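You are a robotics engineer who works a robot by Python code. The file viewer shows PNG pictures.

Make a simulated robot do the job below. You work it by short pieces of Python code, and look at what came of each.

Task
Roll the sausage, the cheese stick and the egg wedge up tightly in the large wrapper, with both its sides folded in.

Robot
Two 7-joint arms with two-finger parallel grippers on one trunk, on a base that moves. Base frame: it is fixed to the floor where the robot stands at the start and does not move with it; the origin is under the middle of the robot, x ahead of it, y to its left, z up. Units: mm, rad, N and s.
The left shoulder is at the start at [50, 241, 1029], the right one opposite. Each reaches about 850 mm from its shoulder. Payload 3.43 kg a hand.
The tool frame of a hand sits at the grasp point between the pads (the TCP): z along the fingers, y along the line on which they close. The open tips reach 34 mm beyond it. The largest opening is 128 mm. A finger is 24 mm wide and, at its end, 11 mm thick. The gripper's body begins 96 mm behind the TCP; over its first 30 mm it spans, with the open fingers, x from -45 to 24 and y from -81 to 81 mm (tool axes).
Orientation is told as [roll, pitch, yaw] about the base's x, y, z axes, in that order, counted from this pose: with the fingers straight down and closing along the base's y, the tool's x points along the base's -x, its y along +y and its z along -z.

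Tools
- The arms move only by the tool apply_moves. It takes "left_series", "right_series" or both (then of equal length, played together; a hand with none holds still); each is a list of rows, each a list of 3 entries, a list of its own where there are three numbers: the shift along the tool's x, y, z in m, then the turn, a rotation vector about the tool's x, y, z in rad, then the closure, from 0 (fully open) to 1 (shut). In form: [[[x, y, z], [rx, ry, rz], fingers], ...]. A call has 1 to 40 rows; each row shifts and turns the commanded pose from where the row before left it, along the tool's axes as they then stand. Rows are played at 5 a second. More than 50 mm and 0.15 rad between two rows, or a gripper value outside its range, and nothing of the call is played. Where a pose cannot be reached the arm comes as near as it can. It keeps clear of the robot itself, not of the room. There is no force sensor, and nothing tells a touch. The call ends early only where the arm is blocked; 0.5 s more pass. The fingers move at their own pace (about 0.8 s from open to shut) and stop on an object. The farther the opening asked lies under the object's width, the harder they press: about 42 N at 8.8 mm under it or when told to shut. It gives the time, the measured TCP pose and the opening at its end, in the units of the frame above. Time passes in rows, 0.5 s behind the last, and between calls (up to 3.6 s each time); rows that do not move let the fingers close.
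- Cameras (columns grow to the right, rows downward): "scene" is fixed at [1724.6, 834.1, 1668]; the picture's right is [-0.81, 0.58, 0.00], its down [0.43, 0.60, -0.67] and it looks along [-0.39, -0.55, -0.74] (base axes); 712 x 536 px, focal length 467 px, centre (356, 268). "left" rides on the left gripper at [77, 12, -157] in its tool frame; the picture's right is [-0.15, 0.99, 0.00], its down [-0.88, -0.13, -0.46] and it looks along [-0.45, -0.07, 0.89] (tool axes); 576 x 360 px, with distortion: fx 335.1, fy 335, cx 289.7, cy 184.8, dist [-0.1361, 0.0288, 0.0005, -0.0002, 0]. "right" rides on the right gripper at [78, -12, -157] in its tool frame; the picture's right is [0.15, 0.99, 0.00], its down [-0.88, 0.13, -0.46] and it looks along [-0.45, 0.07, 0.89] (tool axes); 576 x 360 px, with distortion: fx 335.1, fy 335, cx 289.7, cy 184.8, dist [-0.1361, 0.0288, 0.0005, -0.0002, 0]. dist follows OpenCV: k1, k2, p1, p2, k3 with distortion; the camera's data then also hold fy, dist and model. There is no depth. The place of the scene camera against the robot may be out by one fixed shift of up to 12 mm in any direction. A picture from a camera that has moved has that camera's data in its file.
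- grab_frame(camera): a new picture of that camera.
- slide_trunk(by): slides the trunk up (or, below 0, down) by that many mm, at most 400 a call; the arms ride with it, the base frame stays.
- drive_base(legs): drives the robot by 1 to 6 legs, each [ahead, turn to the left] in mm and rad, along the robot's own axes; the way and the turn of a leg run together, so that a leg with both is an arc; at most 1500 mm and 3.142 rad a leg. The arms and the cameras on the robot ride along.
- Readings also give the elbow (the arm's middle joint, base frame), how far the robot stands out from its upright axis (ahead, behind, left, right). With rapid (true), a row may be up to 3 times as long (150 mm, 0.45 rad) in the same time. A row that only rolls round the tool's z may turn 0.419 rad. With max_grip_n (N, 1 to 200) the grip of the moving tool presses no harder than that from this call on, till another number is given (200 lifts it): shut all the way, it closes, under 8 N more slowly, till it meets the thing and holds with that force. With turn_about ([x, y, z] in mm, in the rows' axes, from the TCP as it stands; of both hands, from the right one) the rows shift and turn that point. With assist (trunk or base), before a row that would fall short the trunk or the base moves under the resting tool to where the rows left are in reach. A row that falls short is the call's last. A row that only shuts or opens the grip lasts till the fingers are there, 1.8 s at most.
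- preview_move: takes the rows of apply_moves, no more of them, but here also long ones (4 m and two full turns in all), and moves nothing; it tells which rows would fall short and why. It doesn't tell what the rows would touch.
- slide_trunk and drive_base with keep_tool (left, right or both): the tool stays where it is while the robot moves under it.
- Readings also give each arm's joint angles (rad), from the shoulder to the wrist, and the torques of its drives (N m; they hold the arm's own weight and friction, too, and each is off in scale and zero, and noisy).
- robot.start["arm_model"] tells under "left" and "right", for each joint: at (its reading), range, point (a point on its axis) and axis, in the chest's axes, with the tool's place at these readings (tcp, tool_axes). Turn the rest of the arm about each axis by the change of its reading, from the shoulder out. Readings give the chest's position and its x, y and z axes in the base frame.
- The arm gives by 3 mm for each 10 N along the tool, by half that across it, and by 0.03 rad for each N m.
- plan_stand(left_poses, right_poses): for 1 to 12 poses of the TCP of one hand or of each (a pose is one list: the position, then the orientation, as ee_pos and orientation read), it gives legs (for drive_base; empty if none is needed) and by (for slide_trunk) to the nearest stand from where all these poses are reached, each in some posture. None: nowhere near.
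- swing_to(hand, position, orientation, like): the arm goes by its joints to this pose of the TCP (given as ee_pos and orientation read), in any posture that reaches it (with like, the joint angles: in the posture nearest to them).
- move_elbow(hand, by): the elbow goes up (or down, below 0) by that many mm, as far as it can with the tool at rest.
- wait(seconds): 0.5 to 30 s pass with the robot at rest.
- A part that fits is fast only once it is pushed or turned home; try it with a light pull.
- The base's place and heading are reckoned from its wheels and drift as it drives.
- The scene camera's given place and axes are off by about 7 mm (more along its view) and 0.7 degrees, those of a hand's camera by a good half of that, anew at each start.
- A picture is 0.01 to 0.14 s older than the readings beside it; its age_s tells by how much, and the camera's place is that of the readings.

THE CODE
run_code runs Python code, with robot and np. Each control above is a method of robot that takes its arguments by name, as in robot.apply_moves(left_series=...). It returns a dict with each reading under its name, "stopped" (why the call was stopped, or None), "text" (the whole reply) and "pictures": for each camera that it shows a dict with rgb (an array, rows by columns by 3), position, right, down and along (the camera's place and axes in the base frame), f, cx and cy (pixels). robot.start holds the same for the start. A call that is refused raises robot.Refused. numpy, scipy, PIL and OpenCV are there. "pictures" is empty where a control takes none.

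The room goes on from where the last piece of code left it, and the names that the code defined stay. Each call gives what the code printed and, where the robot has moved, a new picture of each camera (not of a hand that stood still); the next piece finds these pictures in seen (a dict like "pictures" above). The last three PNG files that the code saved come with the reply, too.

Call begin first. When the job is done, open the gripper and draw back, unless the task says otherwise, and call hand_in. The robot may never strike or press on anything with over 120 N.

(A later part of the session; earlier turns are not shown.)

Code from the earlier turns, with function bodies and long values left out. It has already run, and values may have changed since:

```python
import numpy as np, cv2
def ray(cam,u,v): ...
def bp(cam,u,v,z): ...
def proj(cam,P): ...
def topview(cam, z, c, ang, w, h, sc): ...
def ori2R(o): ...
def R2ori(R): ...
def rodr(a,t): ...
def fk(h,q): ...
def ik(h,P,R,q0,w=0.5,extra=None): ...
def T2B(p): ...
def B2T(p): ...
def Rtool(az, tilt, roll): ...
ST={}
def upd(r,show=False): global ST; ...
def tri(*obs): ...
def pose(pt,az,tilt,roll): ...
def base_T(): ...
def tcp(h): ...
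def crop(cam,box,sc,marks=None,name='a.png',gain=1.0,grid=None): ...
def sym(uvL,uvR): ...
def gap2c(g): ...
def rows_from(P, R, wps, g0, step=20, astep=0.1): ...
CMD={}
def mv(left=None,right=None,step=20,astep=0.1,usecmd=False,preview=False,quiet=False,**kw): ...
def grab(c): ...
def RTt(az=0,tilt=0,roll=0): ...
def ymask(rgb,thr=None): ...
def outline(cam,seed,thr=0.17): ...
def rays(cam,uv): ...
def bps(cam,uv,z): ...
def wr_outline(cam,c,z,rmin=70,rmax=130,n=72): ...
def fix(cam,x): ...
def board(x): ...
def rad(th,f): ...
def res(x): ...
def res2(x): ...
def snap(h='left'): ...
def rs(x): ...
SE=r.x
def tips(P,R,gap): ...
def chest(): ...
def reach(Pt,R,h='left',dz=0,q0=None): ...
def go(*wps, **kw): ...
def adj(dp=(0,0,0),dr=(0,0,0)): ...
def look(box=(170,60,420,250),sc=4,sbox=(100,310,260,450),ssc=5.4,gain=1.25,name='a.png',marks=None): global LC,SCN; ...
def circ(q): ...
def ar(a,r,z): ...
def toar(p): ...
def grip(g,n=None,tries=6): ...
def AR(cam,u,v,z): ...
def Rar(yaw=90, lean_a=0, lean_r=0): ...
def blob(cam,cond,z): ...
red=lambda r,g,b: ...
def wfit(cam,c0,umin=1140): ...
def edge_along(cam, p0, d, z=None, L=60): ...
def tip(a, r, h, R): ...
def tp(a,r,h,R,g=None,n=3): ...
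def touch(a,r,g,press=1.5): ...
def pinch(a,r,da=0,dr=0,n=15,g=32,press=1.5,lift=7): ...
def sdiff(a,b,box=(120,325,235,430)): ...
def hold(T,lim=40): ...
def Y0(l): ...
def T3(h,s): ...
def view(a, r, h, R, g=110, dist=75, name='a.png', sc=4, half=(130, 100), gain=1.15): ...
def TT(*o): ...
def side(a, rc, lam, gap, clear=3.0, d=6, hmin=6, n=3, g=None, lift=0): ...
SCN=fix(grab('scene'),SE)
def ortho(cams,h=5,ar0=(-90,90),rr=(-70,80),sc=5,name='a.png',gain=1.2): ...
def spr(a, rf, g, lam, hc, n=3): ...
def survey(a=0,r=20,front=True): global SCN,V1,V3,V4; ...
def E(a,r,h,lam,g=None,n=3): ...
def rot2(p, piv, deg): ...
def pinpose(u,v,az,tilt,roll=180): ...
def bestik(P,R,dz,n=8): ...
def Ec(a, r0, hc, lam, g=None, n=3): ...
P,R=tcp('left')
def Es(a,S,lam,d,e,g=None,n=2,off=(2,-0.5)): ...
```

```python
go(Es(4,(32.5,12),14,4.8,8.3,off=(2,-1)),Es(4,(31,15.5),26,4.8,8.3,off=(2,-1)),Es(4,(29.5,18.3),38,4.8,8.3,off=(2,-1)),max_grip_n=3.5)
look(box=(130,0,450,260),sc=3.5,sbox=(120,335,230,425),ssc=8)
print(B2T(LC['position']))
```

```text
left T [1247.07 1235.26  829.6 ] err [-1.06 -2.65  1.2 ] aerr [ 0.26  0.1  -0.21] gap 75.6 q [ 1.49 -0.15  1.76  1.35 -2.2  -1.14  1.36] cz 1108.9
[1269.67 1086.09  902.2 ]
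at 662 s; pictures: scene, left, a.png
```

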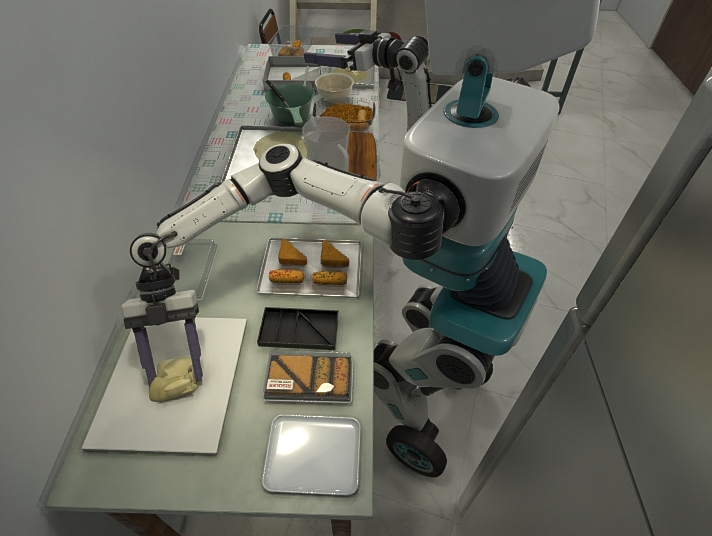

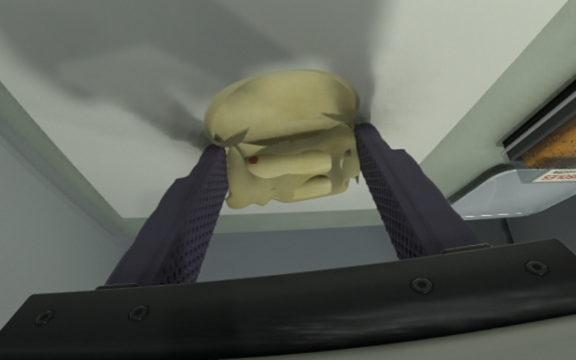

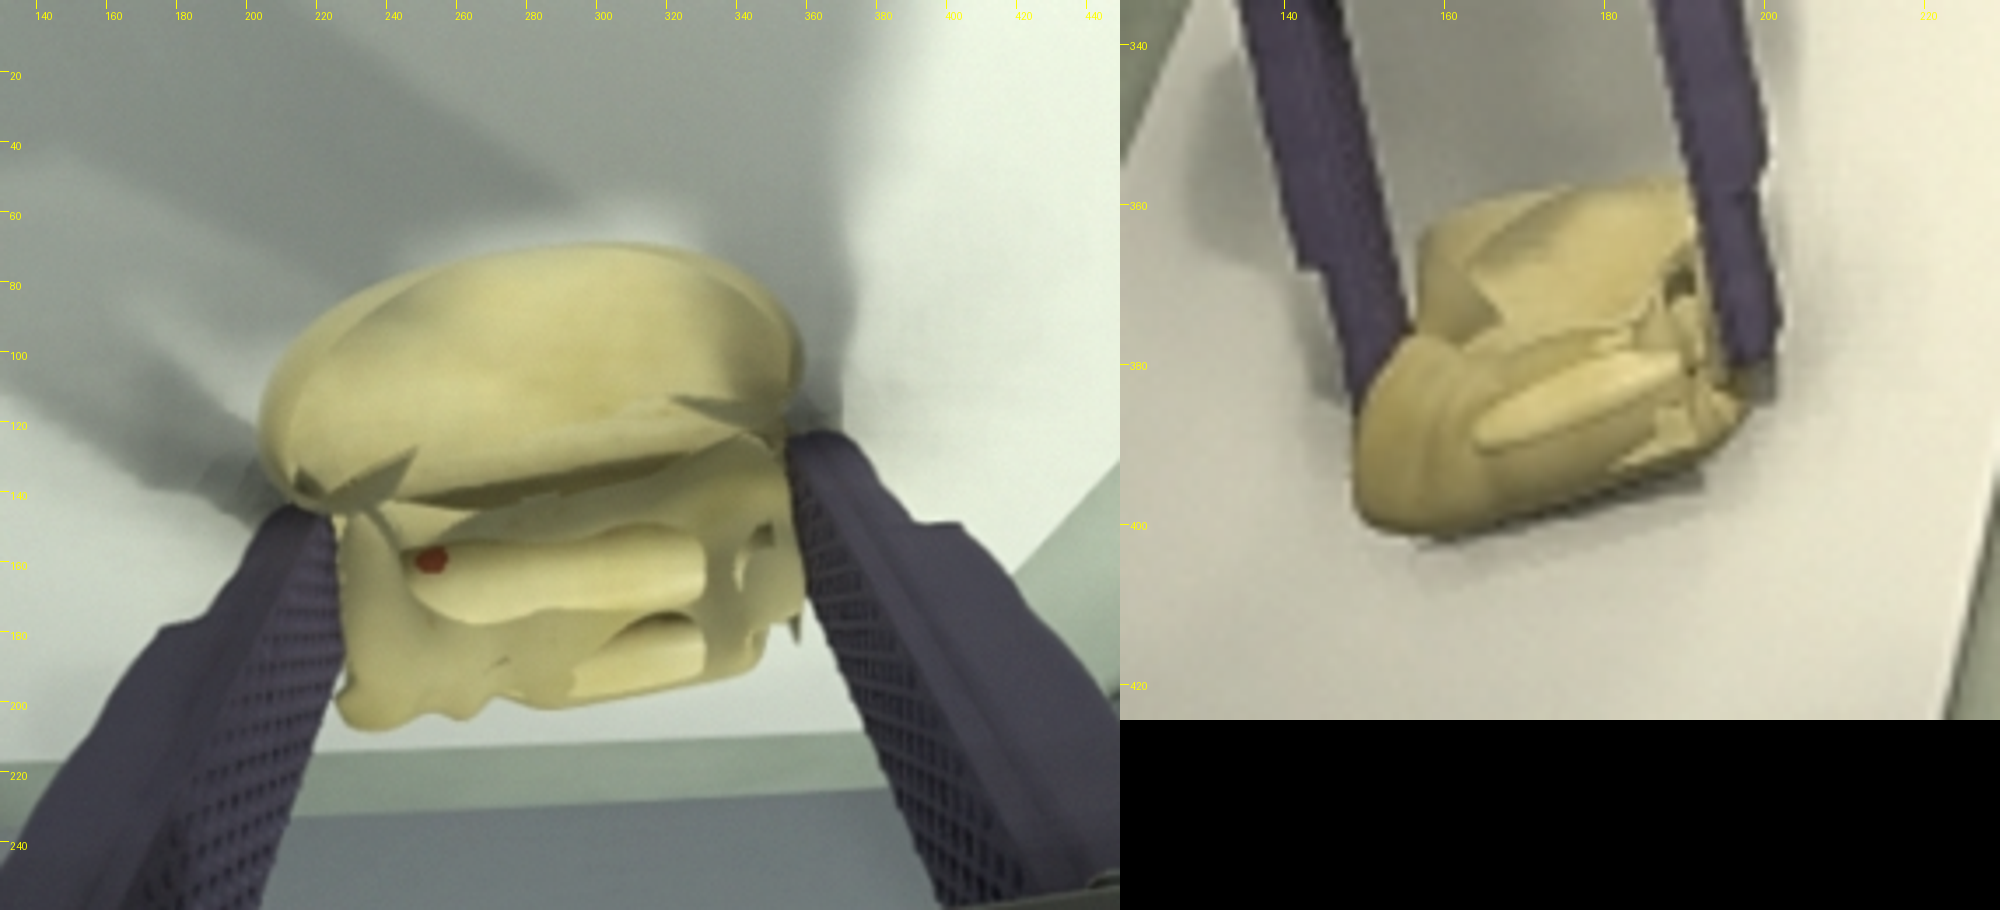

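```python
print('egg near',T3((329,186),(189,380)))
print('egg far?',T3((285,200),(165,389.5)))
print('far top',T3((235,208),(153,385)))
print('rear bottom',AR(SCN,160,402,797),AR(SCN,190,392,797),AR(SCN,160,402,803))
print('strip end',AR(LC,300,69,795))
for p in [(253,160),(325,160)]:
    o,d=ray(LC,*p);O=toar(B2T(o));D=toar(B2T(o+100*d))-O
    print(p,[np.round((O+D*(r-O[1])/D[1])-[0,0,793.2],0).tolist() for r in (18,22,26)])
crop(SCN,(135,345,215,415),12,name='c.png',gain=1.25,grid=10);crop(LC,(190,60,380,220),7,name='b.png',gain=1.3,grid=10)
```

```text
egg near (array([-20.5,  36.9,  27.4]), [5.2, 5.2])
egg far? (array([15.2, 49.6, 29.7]), [2.7, 2.7])
far top (array([40.8, 37.2, 34.7]), [1.3, 1.3])
rear bottom [ 34.54  59.25 797.  ] [-21.91  49.86 797.  ] [ 32.53  62.56 803.  ]
strip end [ -7.16 -33.98 795.  ]
(253, 160) [[26.0, 18.0, 15.0], [27.0, 22.0, 13.0], [27.0, 26.0, 10.0]]
(325, 160) [[-14.0, 18.0, 21.0], [-15.0, 22.0, 19.0], [-15.0, 26.0, 17.0]]
at 662 s; pictures: c.png, b.png
```

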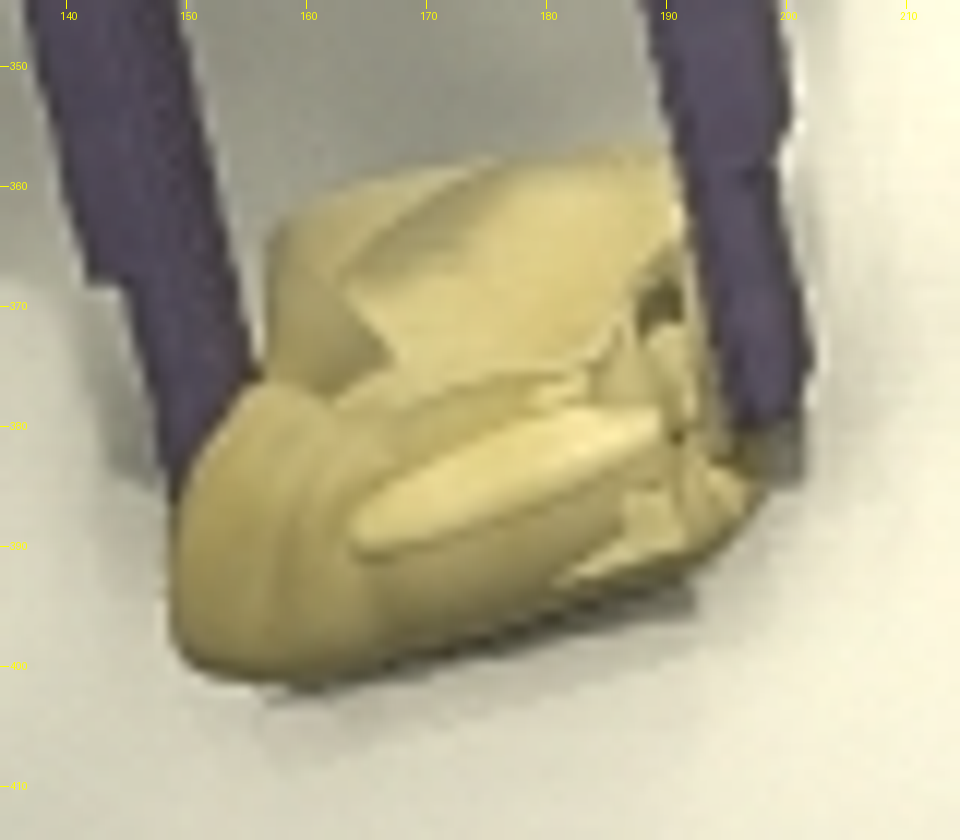

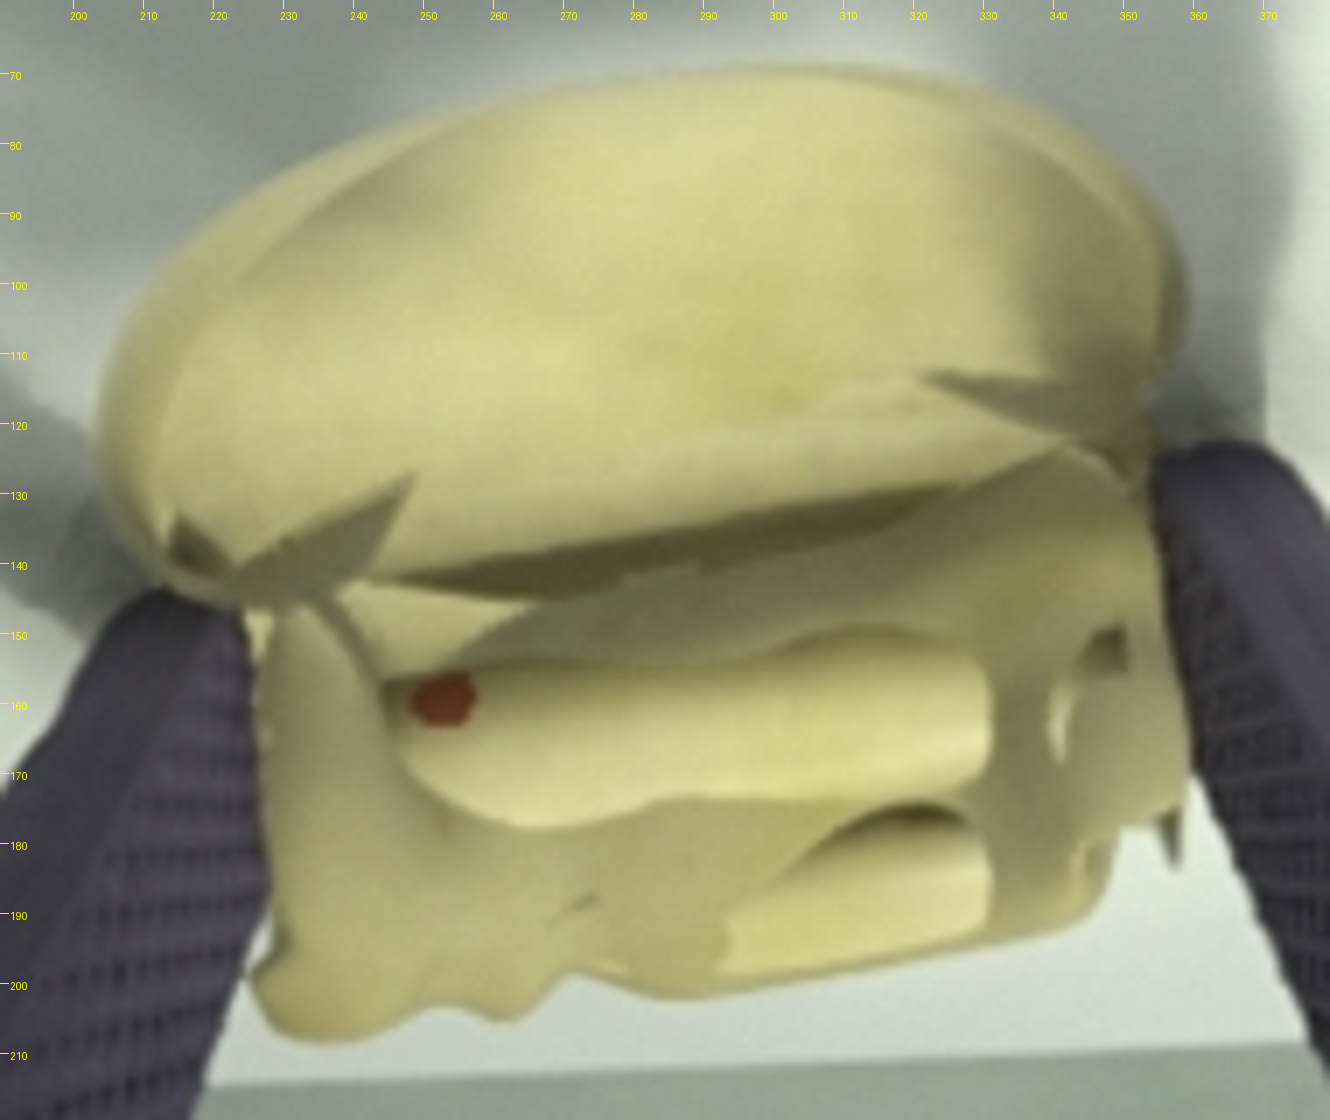

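```python
go(Es(4,(29.5,26),44,4.8,8.3,n=3,off=(2,-1)),Es(4,(29,33),55,4.8,8.3,n=3,off=(2,-1)),max_grip_n=4)
look(box=(170,40,400,240),sc=5,sbox=(130,335,220,425),ssc=10)
print(B2T(LC['position']),B2T(ST['left_elbow']))
```

```text
left T [1247.97 1230.42  836.2 ] err [-1.13 -2.92  1.05] aerr [ 0.31  0.2  -0.17] gap 75.6 q [ 1.33 -0.19  1.65  1.19 -2.39 -1.26  1.6 ] cz 1107.1
[1273.32 1064.58  860.69] [1016.35  929.18 1033.8 ]
at 663 s; pictures: scene, left
```

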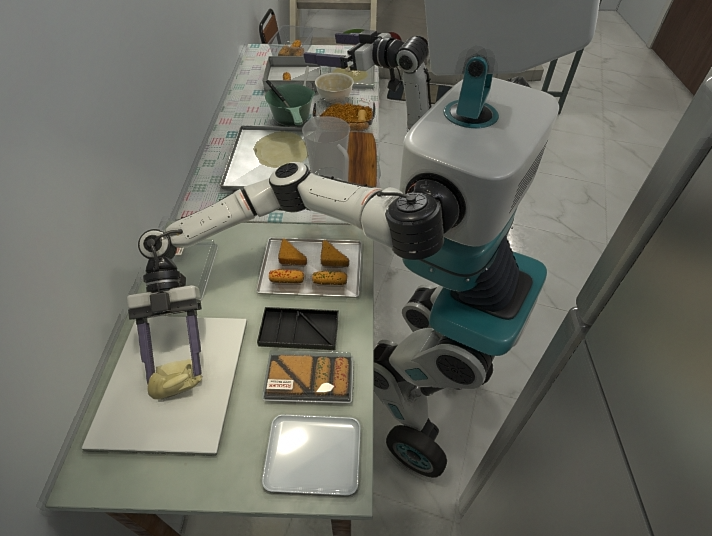

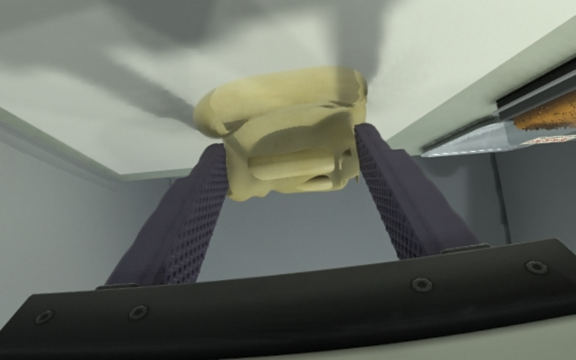

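```python
I=crop(LC,(180,55,385,215),8,name=None,gain=1.35,grid=10);I.rotate(180).save('b.png')
crop(SCN,(135,345,215,415),12,name='c.png',gain=1.25,grid=10)
for p in [(300,108),(270,115),(300,128),(300,150),(300,172),(300,70)]:
    o,d=ray(LC,*p);O=toar(B2T(o));D=toar(B2T(o+100*d))-O
    print(p,[np.round((O+D*(r-O[1])/D[1])-[0,0,793.2],0).tolist() for r in (-20,10,20,30,40)])
```

```text
(300, 108) [[-6.0, -20.0, 12.0], [-6.0, 10.0, 1.0], [-6.0, 20.0, -3.0], [-6.0, 30.0, -6.0], [-6.0, 40.0, -10.0]]
(270, 115) [[8.0, -20.0, 14.0], [11.0, 10.0, 3.0], [12.0, 20.0, -1.0], [13.0, 30.0, -5.0], [14.0, 40.0, -8.0]]
(300, 128) [[-5.0, -20.0, 22.0], [-4.0, 10.0, 13.0], [-4.0, 20.0, 10.0], [-4.0, 30.0, 7.0], [-4.0, 40.0, 3.0]]
(300, 150) [[-4.0, -20.0, 32.0], [-3.0, 10.0, 25.0], [-3.0, 20.0, 23.0], [-2.0, 30.0, 20.0], [-2.0, 40.0, 18.0]]
(300, 172) [[-2.0, -20.0, 42.0], [-1.0, 10.0, 37.0], [-1.0, 20.0, 35.0], [-1.0, 30.0, 34.0], [-0.0, 40.0, 32.0]]
(300, 70) [[-8.0, -20.0, -6.0], [-9.0, 10.0, -22.0], [-9.0, 20.0, -27.0], [-9.0, 30.0, -32.0], [-9.0, 40.0, -37.0]]
at 663 s; pictures: b.png, c.png
```

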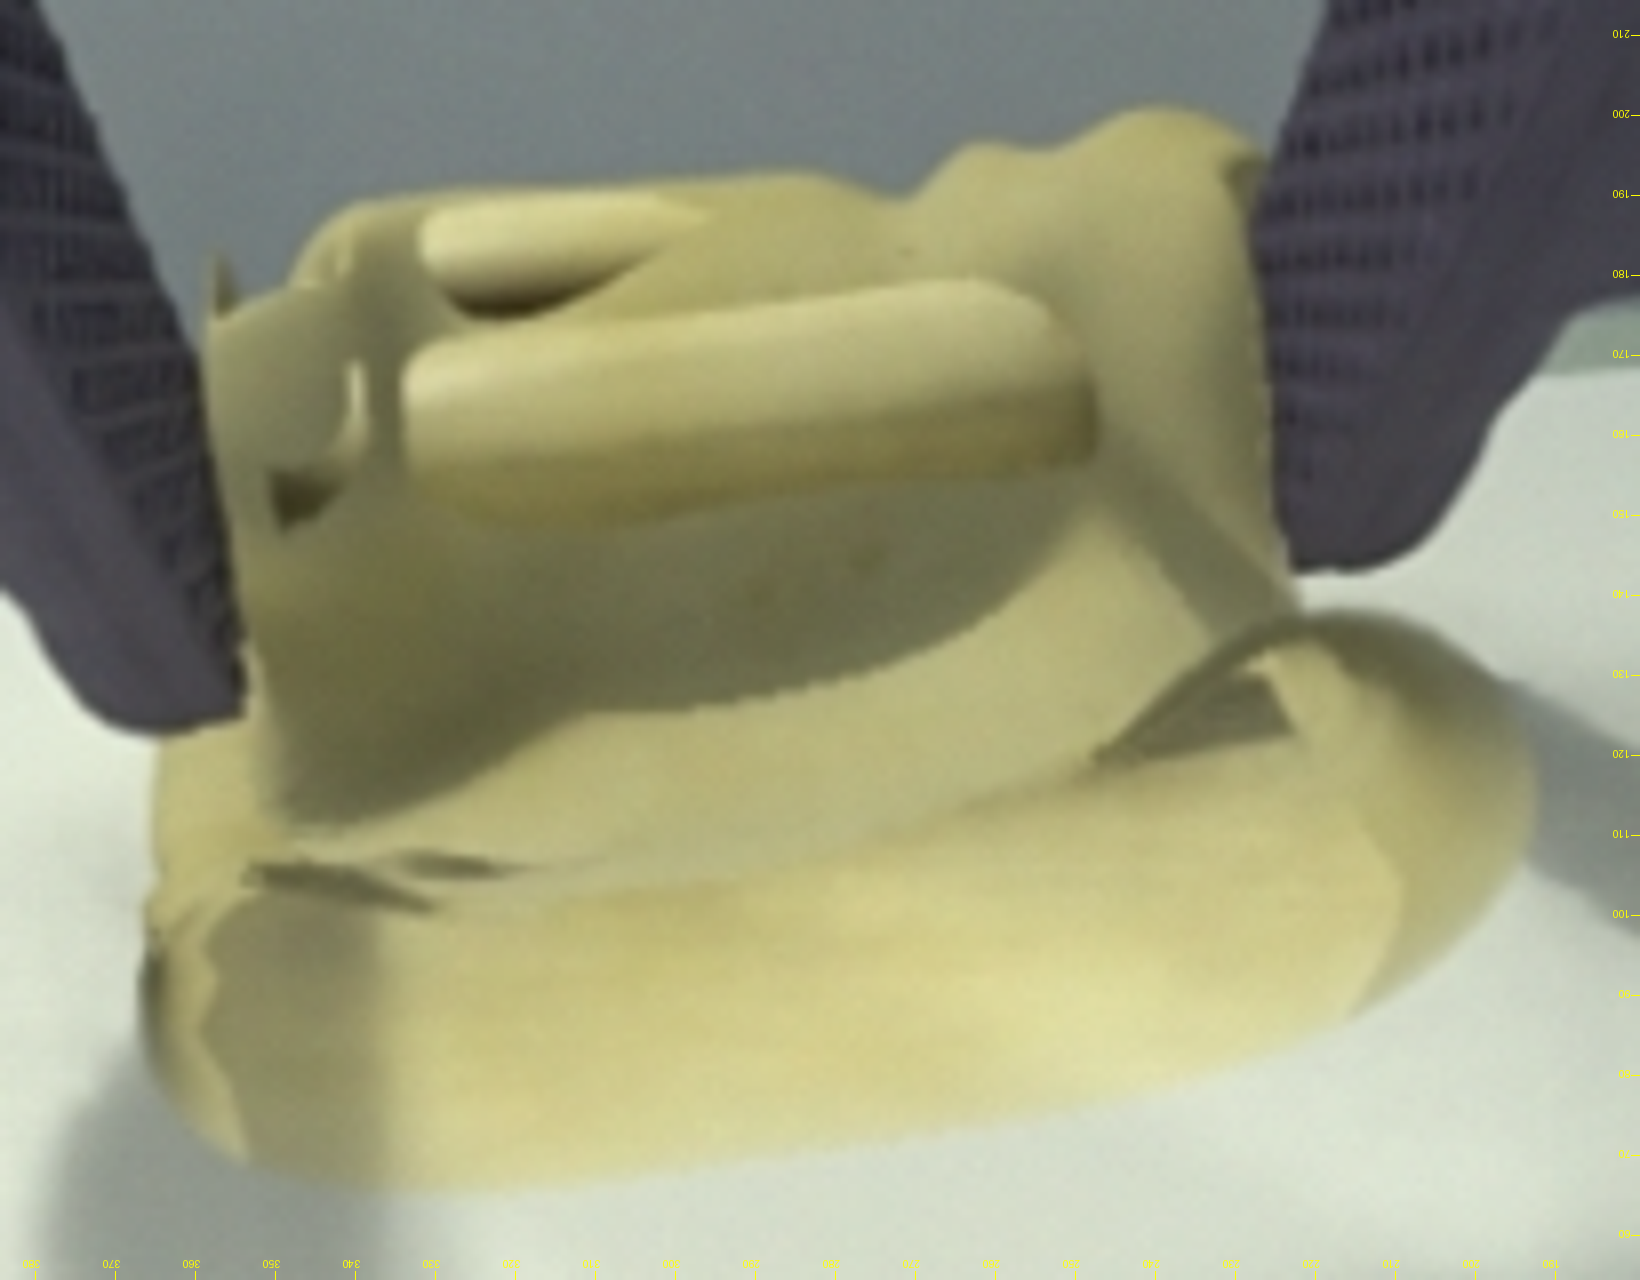

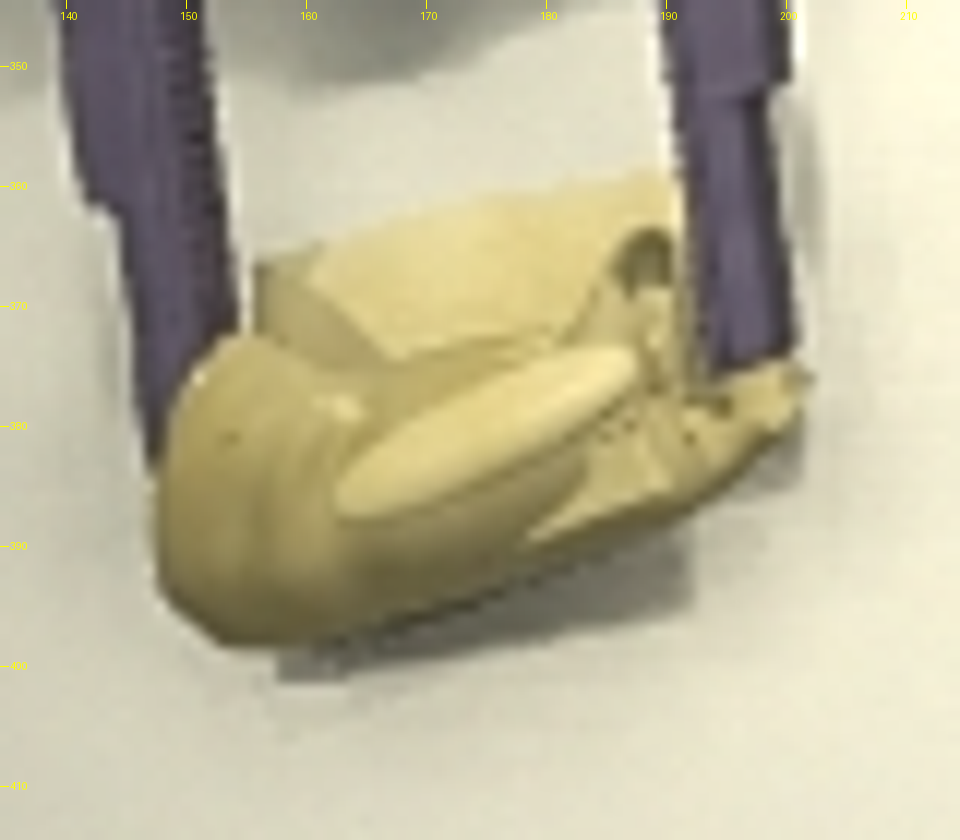

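```python
go(Es(4,(25,40),60,4.8,8.3,n=4,off=(2,-1)),Es(4,(17,40),62,4.8,8.3,n=3,off=(2,-1)),max_grip_n=4)
LC=snap();SCN=fix(grab('scene'),SE)
I=crop(LC,(180,45,385,215),6,name=None,gain=1.35,grid=10);I.rotate(180).save('b.png')
crop(SCN,(135,340,215,410),12,name='c.png',gain=1.25,grid=10)
print(B2T(LC['position']))
```

```text
left T [1250.3  1218.75  838.7 ] err [-1.5  -1.88  0.12] aerr [ 0.22  0.02 -0.12] gap 75.6 q [ 1.26 -0.19  1.59  1.09 -2.45 -1.35  1.69] cz 1107.1
[1276.19 1053.13  845.05]
at 665 s; pictures: scene, left, b.png, c.png
```

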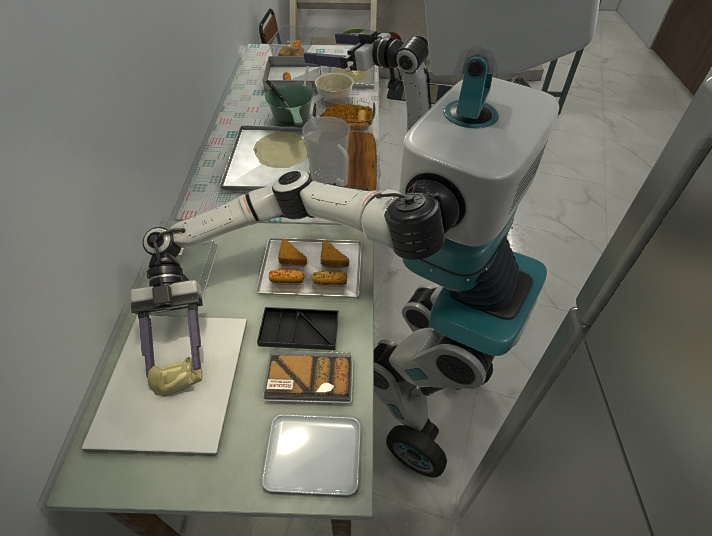

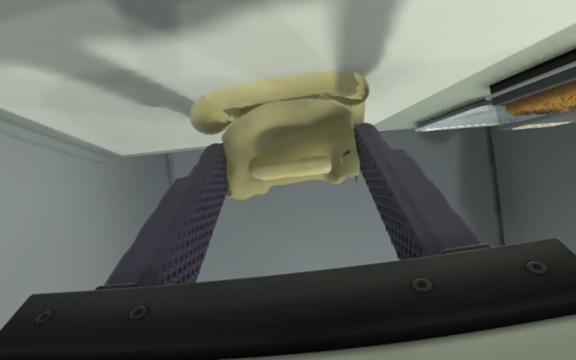

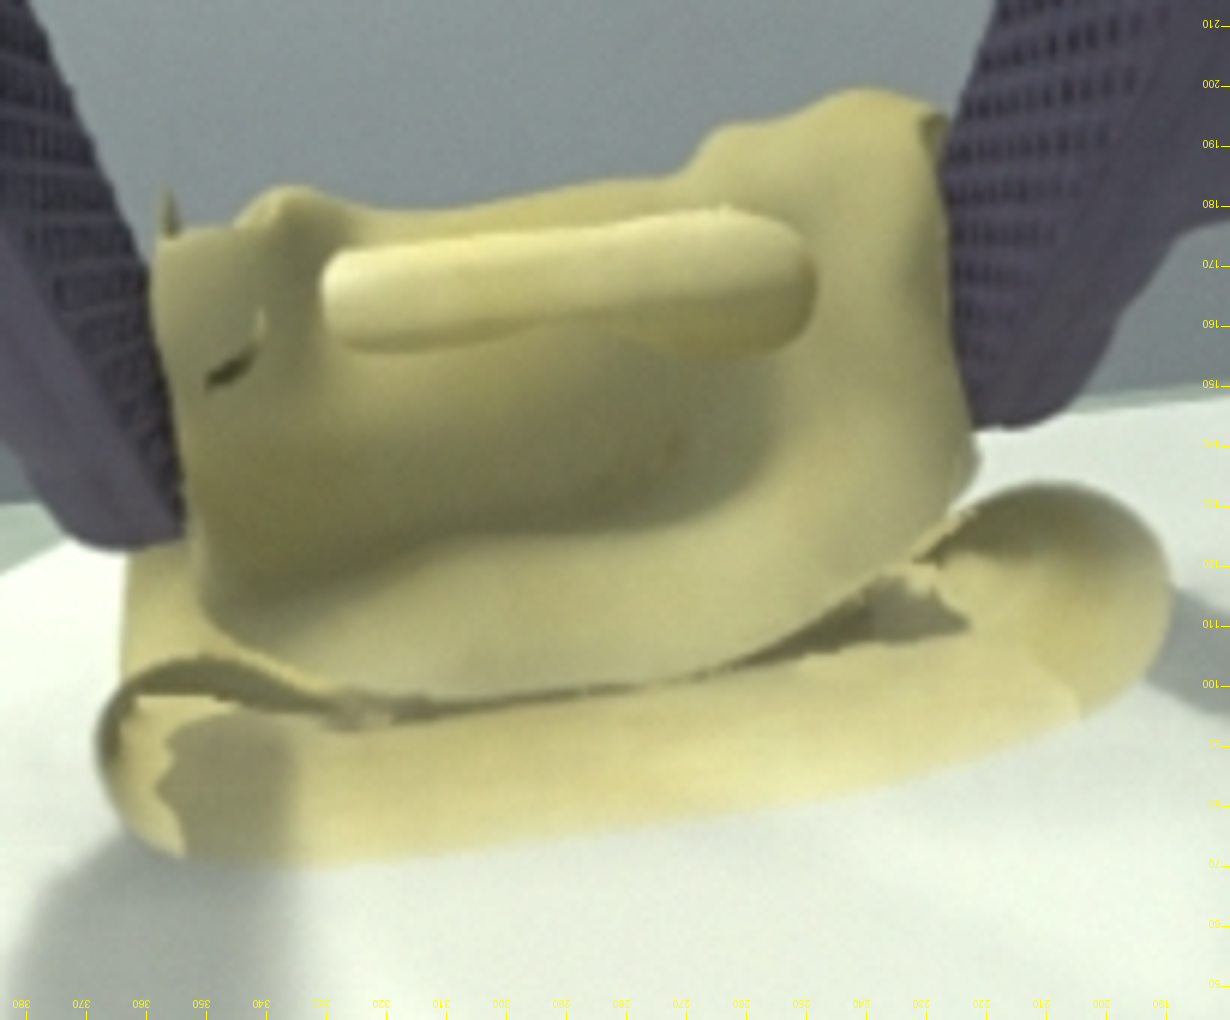

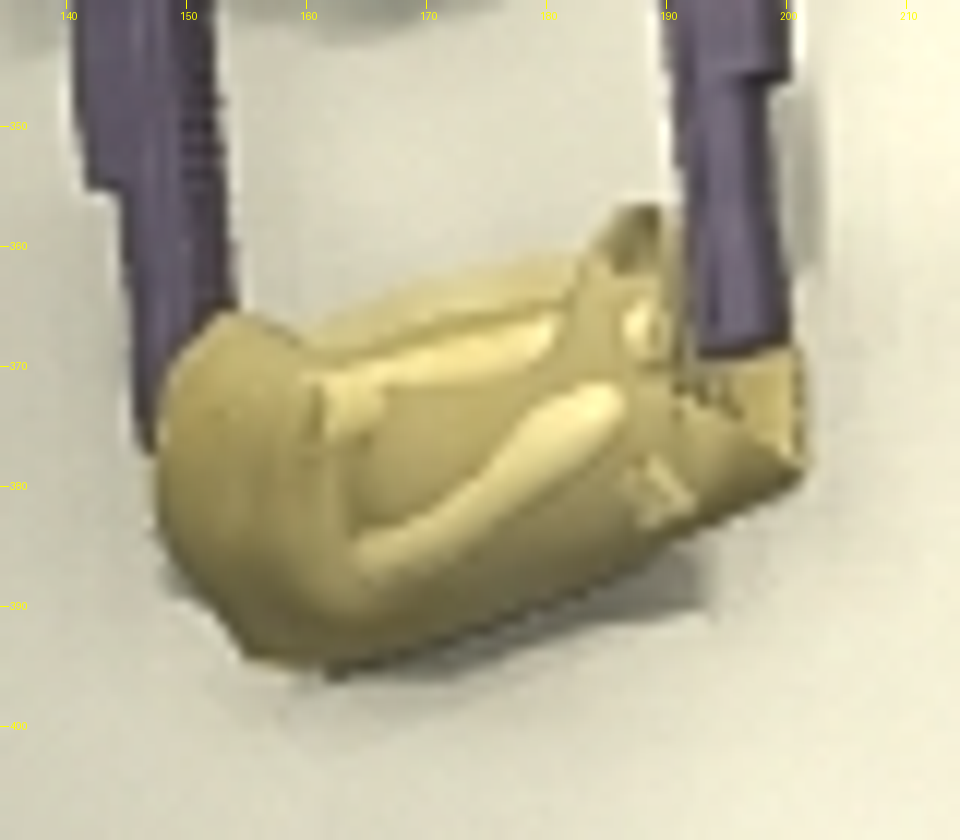

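```python
def shot(box=(180,45,385,225)):
    global LC,SCN
    LC=snap();SCN=fix(grab('scene'),SE)
    I=crop(LC,box,6,name=None,gain=1.35,grid=10);I.rotate(180).save('b.png')
    crop(SCN,(135,340,215,415),11,name='c.png',gain=1.25,grid=10)
    m=ymask(LC['rgb'])[:,295:305].mean(1);y=np.argmax(m>0.5);print('strip end',y,np.round(AR(LC,300,y,794.2),1))
print('strip end before',np.round(AR(LC,300,72,794.2),1))
go(Es(4,(19,35),58,4.8,8.3,n=3,off=(2,-0.5)),Es(4,(28,34),56,4.8,8.3,n=3,off=(2,-0.5)),Es(4,(37,34),55,4.8,8.3,n=3,off=(2,-0.5)),max_grip_n=4)
shot()
```

```text
strip end before [ -7.7 -33.2 794.2]
left T [1248.45 1239.06  837.3 ] err [ 1.01 -2.11  0.65] aerr [ 0.19 -0.03 -0.28] gap 75.6 q [ 1.34 -0.19  1.66  1.22 -2.39 -1.23  1.58] cz 1106.9
strip end 0 [ -9.7 -67.  794.2]
at 667 s; pictures: scene, left, b.png, c.png
```

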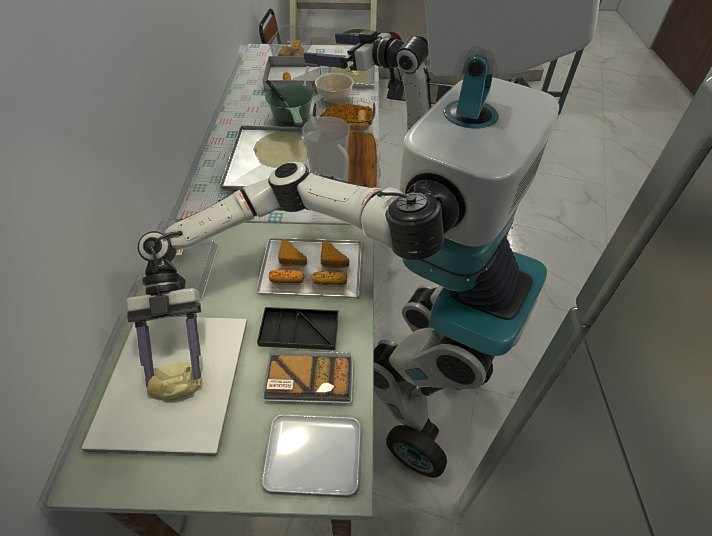

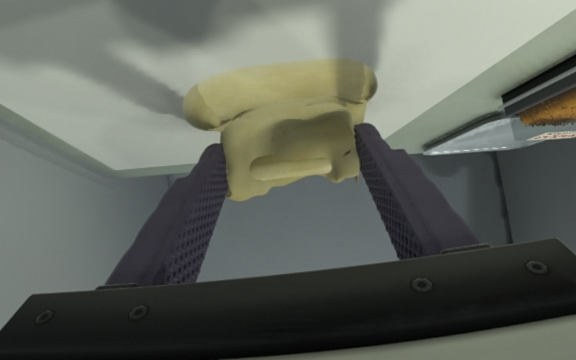

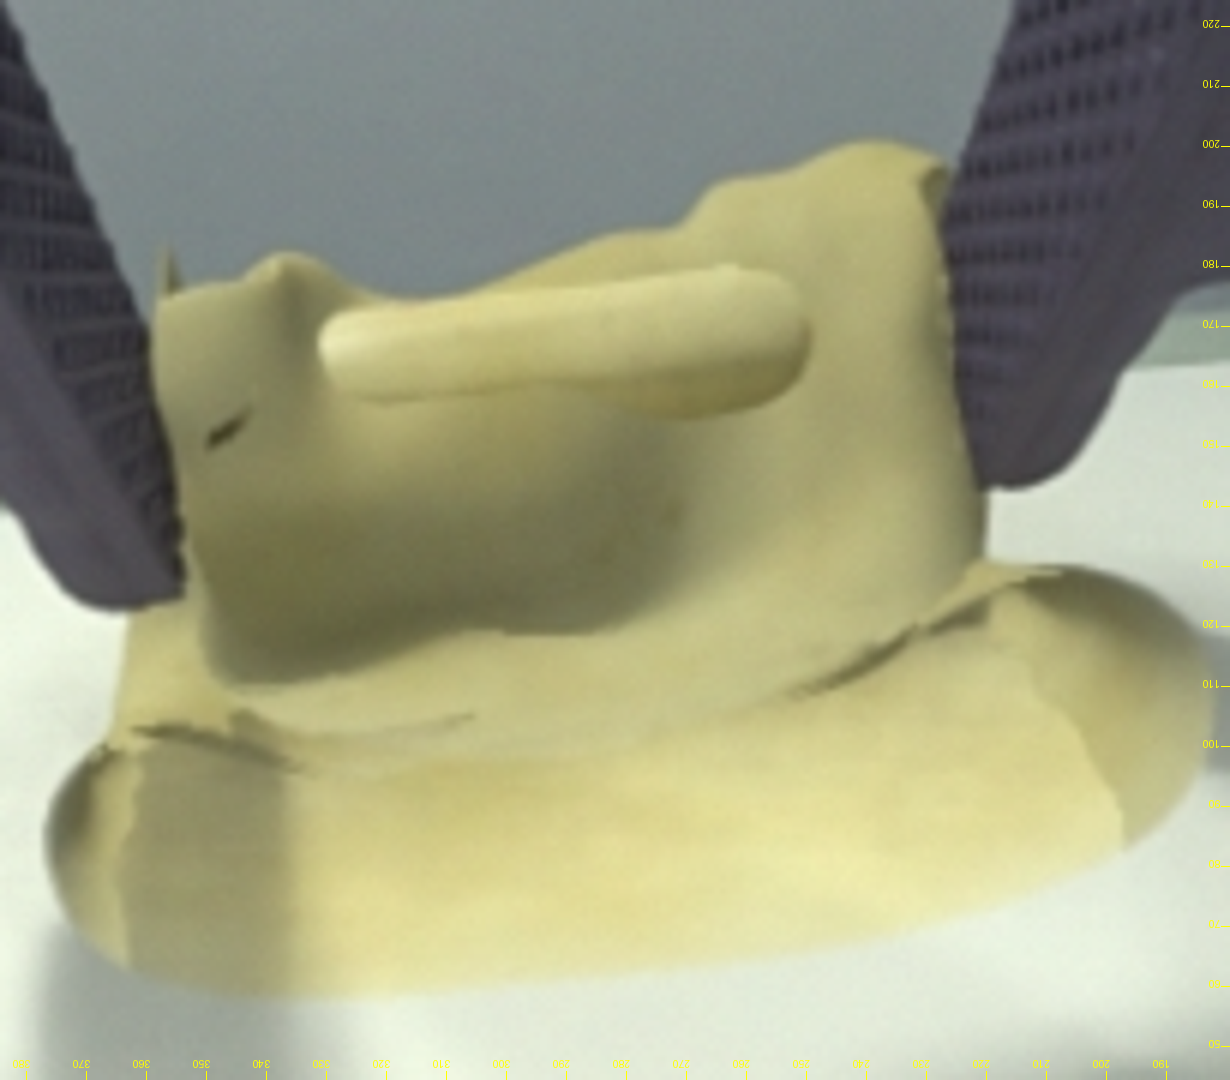

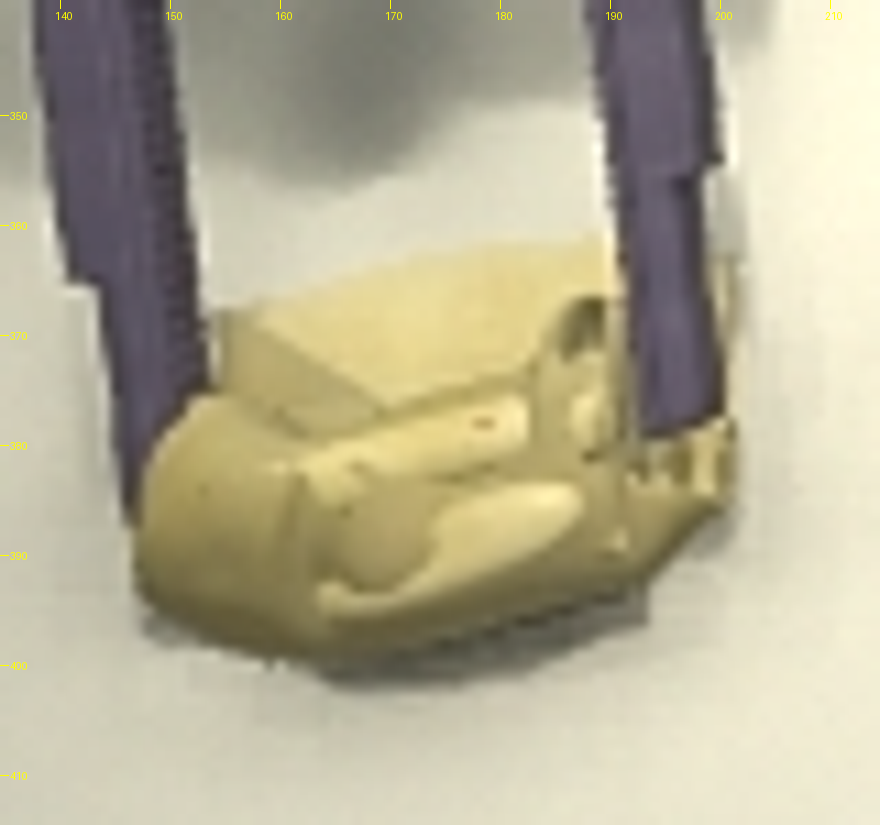

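```python
print('strip end',np.round(AR(LC,300,61,794.2),1),'tail edge',np.round(AR(LC,300,98,796.2),1),'bend',np.round(AR(LC,300,119,797),1),np.round(AR(LC,300,119,801),1),np.round(AR(LC,335,111,797),1))
print('rear',AR(SCN,165,400,800),AR(SCN,190,393,800))
print('egg',AR(SCN,186,385,793+25),AR(SCN,164,394,793+20))
```

```text
strip end [ -7.4 -27.7 794.2] tail edge [ -5.1   8.1 796.2] bend [ -3.2  39.7 797. ] [ -3.4  27.9 801. ] [-24.6  33.6 797. ]
rear [ 24.32  58.65 800.  ] [-22.76  53.72 800.  ]
egg [-19.67  45.01 818.  ] [ 22.66  52.72 813.  ]
at 667 s; pictures: none, as the robot has not moved
```

```python
go(Es(4,(38,34),42,4.8,8.3,n=3),Es(4,(40,34),28,4.8,8.3,n=3),max_grip_n=4)
def shot(box=(180,35,385,225)):
    global LC,SCN
    LC=snap();SCN=fix(grab('scene'),SE)
    I=crop(LC,box,6,name=None,gain=1.35,grid=10);I.rotate(180).save('b.png')
    crop(SCN,(135,345,215,420),11,name='c.png',gain=1.25,grid=10)
    print({y:round(AR(LC,300,y,796)[1]) for y in range(40,170,10)})
shot()
```

```text
left T [1244.48 1248.1   850.5 ] err [-0.75 -3.48  1.91] aerr [ 0.06  0.06 -0.33] gap 75.6 q [ 1.63 -0.09  1.82  1.45 -2.12 -1.1   1.17] cz 1112.1
{40: -24, 50: -18, 60: -12, 70: -5, 80: 1, 90: 8, 100: 16, 110: 24, 120: 32, 130: 41, 140: 51, 150: 61, 160: 72}
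at 670 s; pictures: scene, left, b.png, c.png
```

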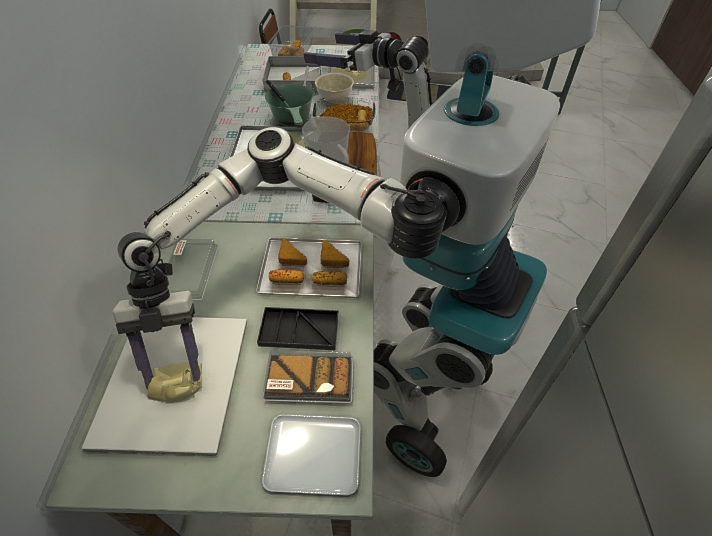

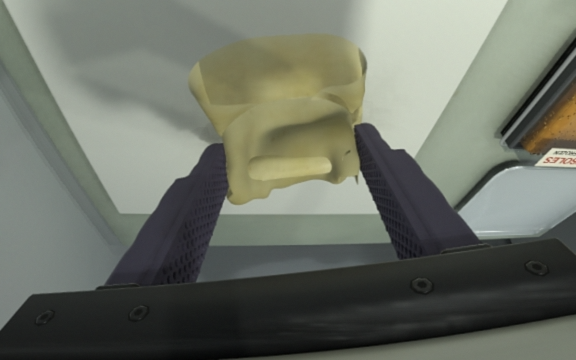

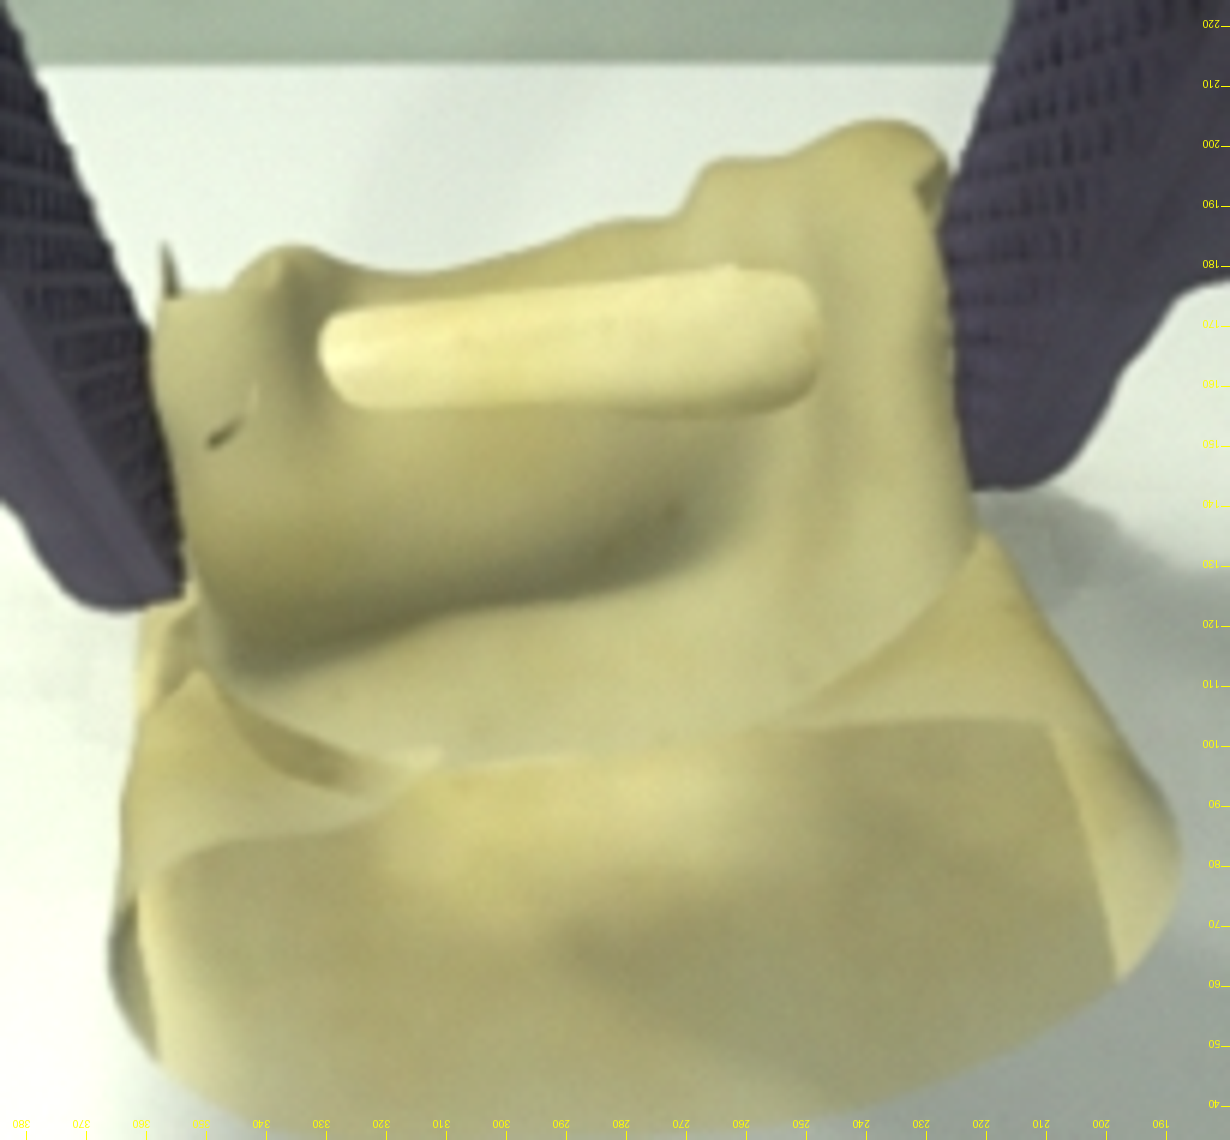

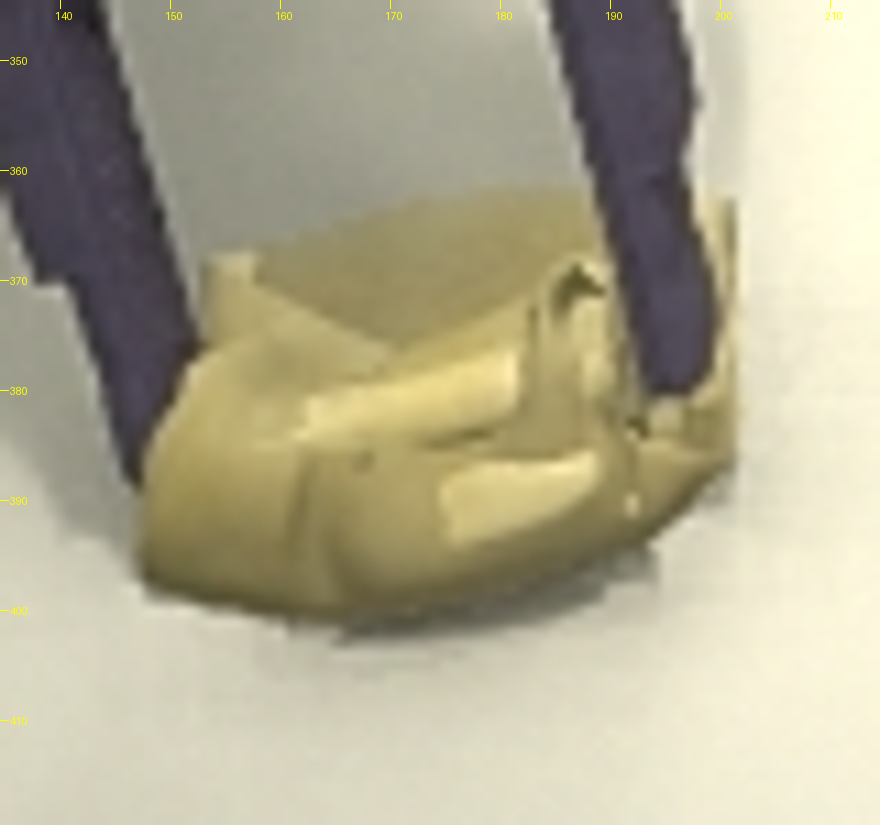

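```python
go(Es(4,(33,32),12,4.8,8.3,n=2),Es(4,(27,27),-6,4.8,8.3,n=3),Es(4,(23,20),-24,4.8,8.3,n=3),Es(4,(22,14),-40,4.8,8.3,n=3),max_grip_n=4)
look(box=(170,20,410,260),sc=4,sbox=(120,335,230,425),ssc=8,name='c.png')
P,R=CMD['left'];lam=-40
go(Es(4,(22,14),-40,4.8,8.3,g=110,n=4),max_grip_n=200,quiet=True)
go(E(4,35,50,-30,120,3),E(2,20,80,0,110,3),quiet=True)
V3=view(0,25,10,Rar(90,0,0),dist=55,name=None)
V4=view(0,25,10,Rar(90,0,35),dist=70,name=None);SCN=fix(grab('scene'),SE)
ortho([V3],rr=(-60,100),name='a.png');crop(V4,(185,70,395,220),6,name='b.png',gain=1.2,grid=10)
```

```text
left T [1242.1  1264.63  835.5 ] err [ 0.09 -2.06  1.1 ] aerr [ 0.23 -0.22 -0.19] gap 75.6 q [ 2.    0.75  2.16  1.24 -1.86 -1.49  0.55] cz 1108.8
at 679 s; pictures: scene, left, c.png, a.png, b.png
```

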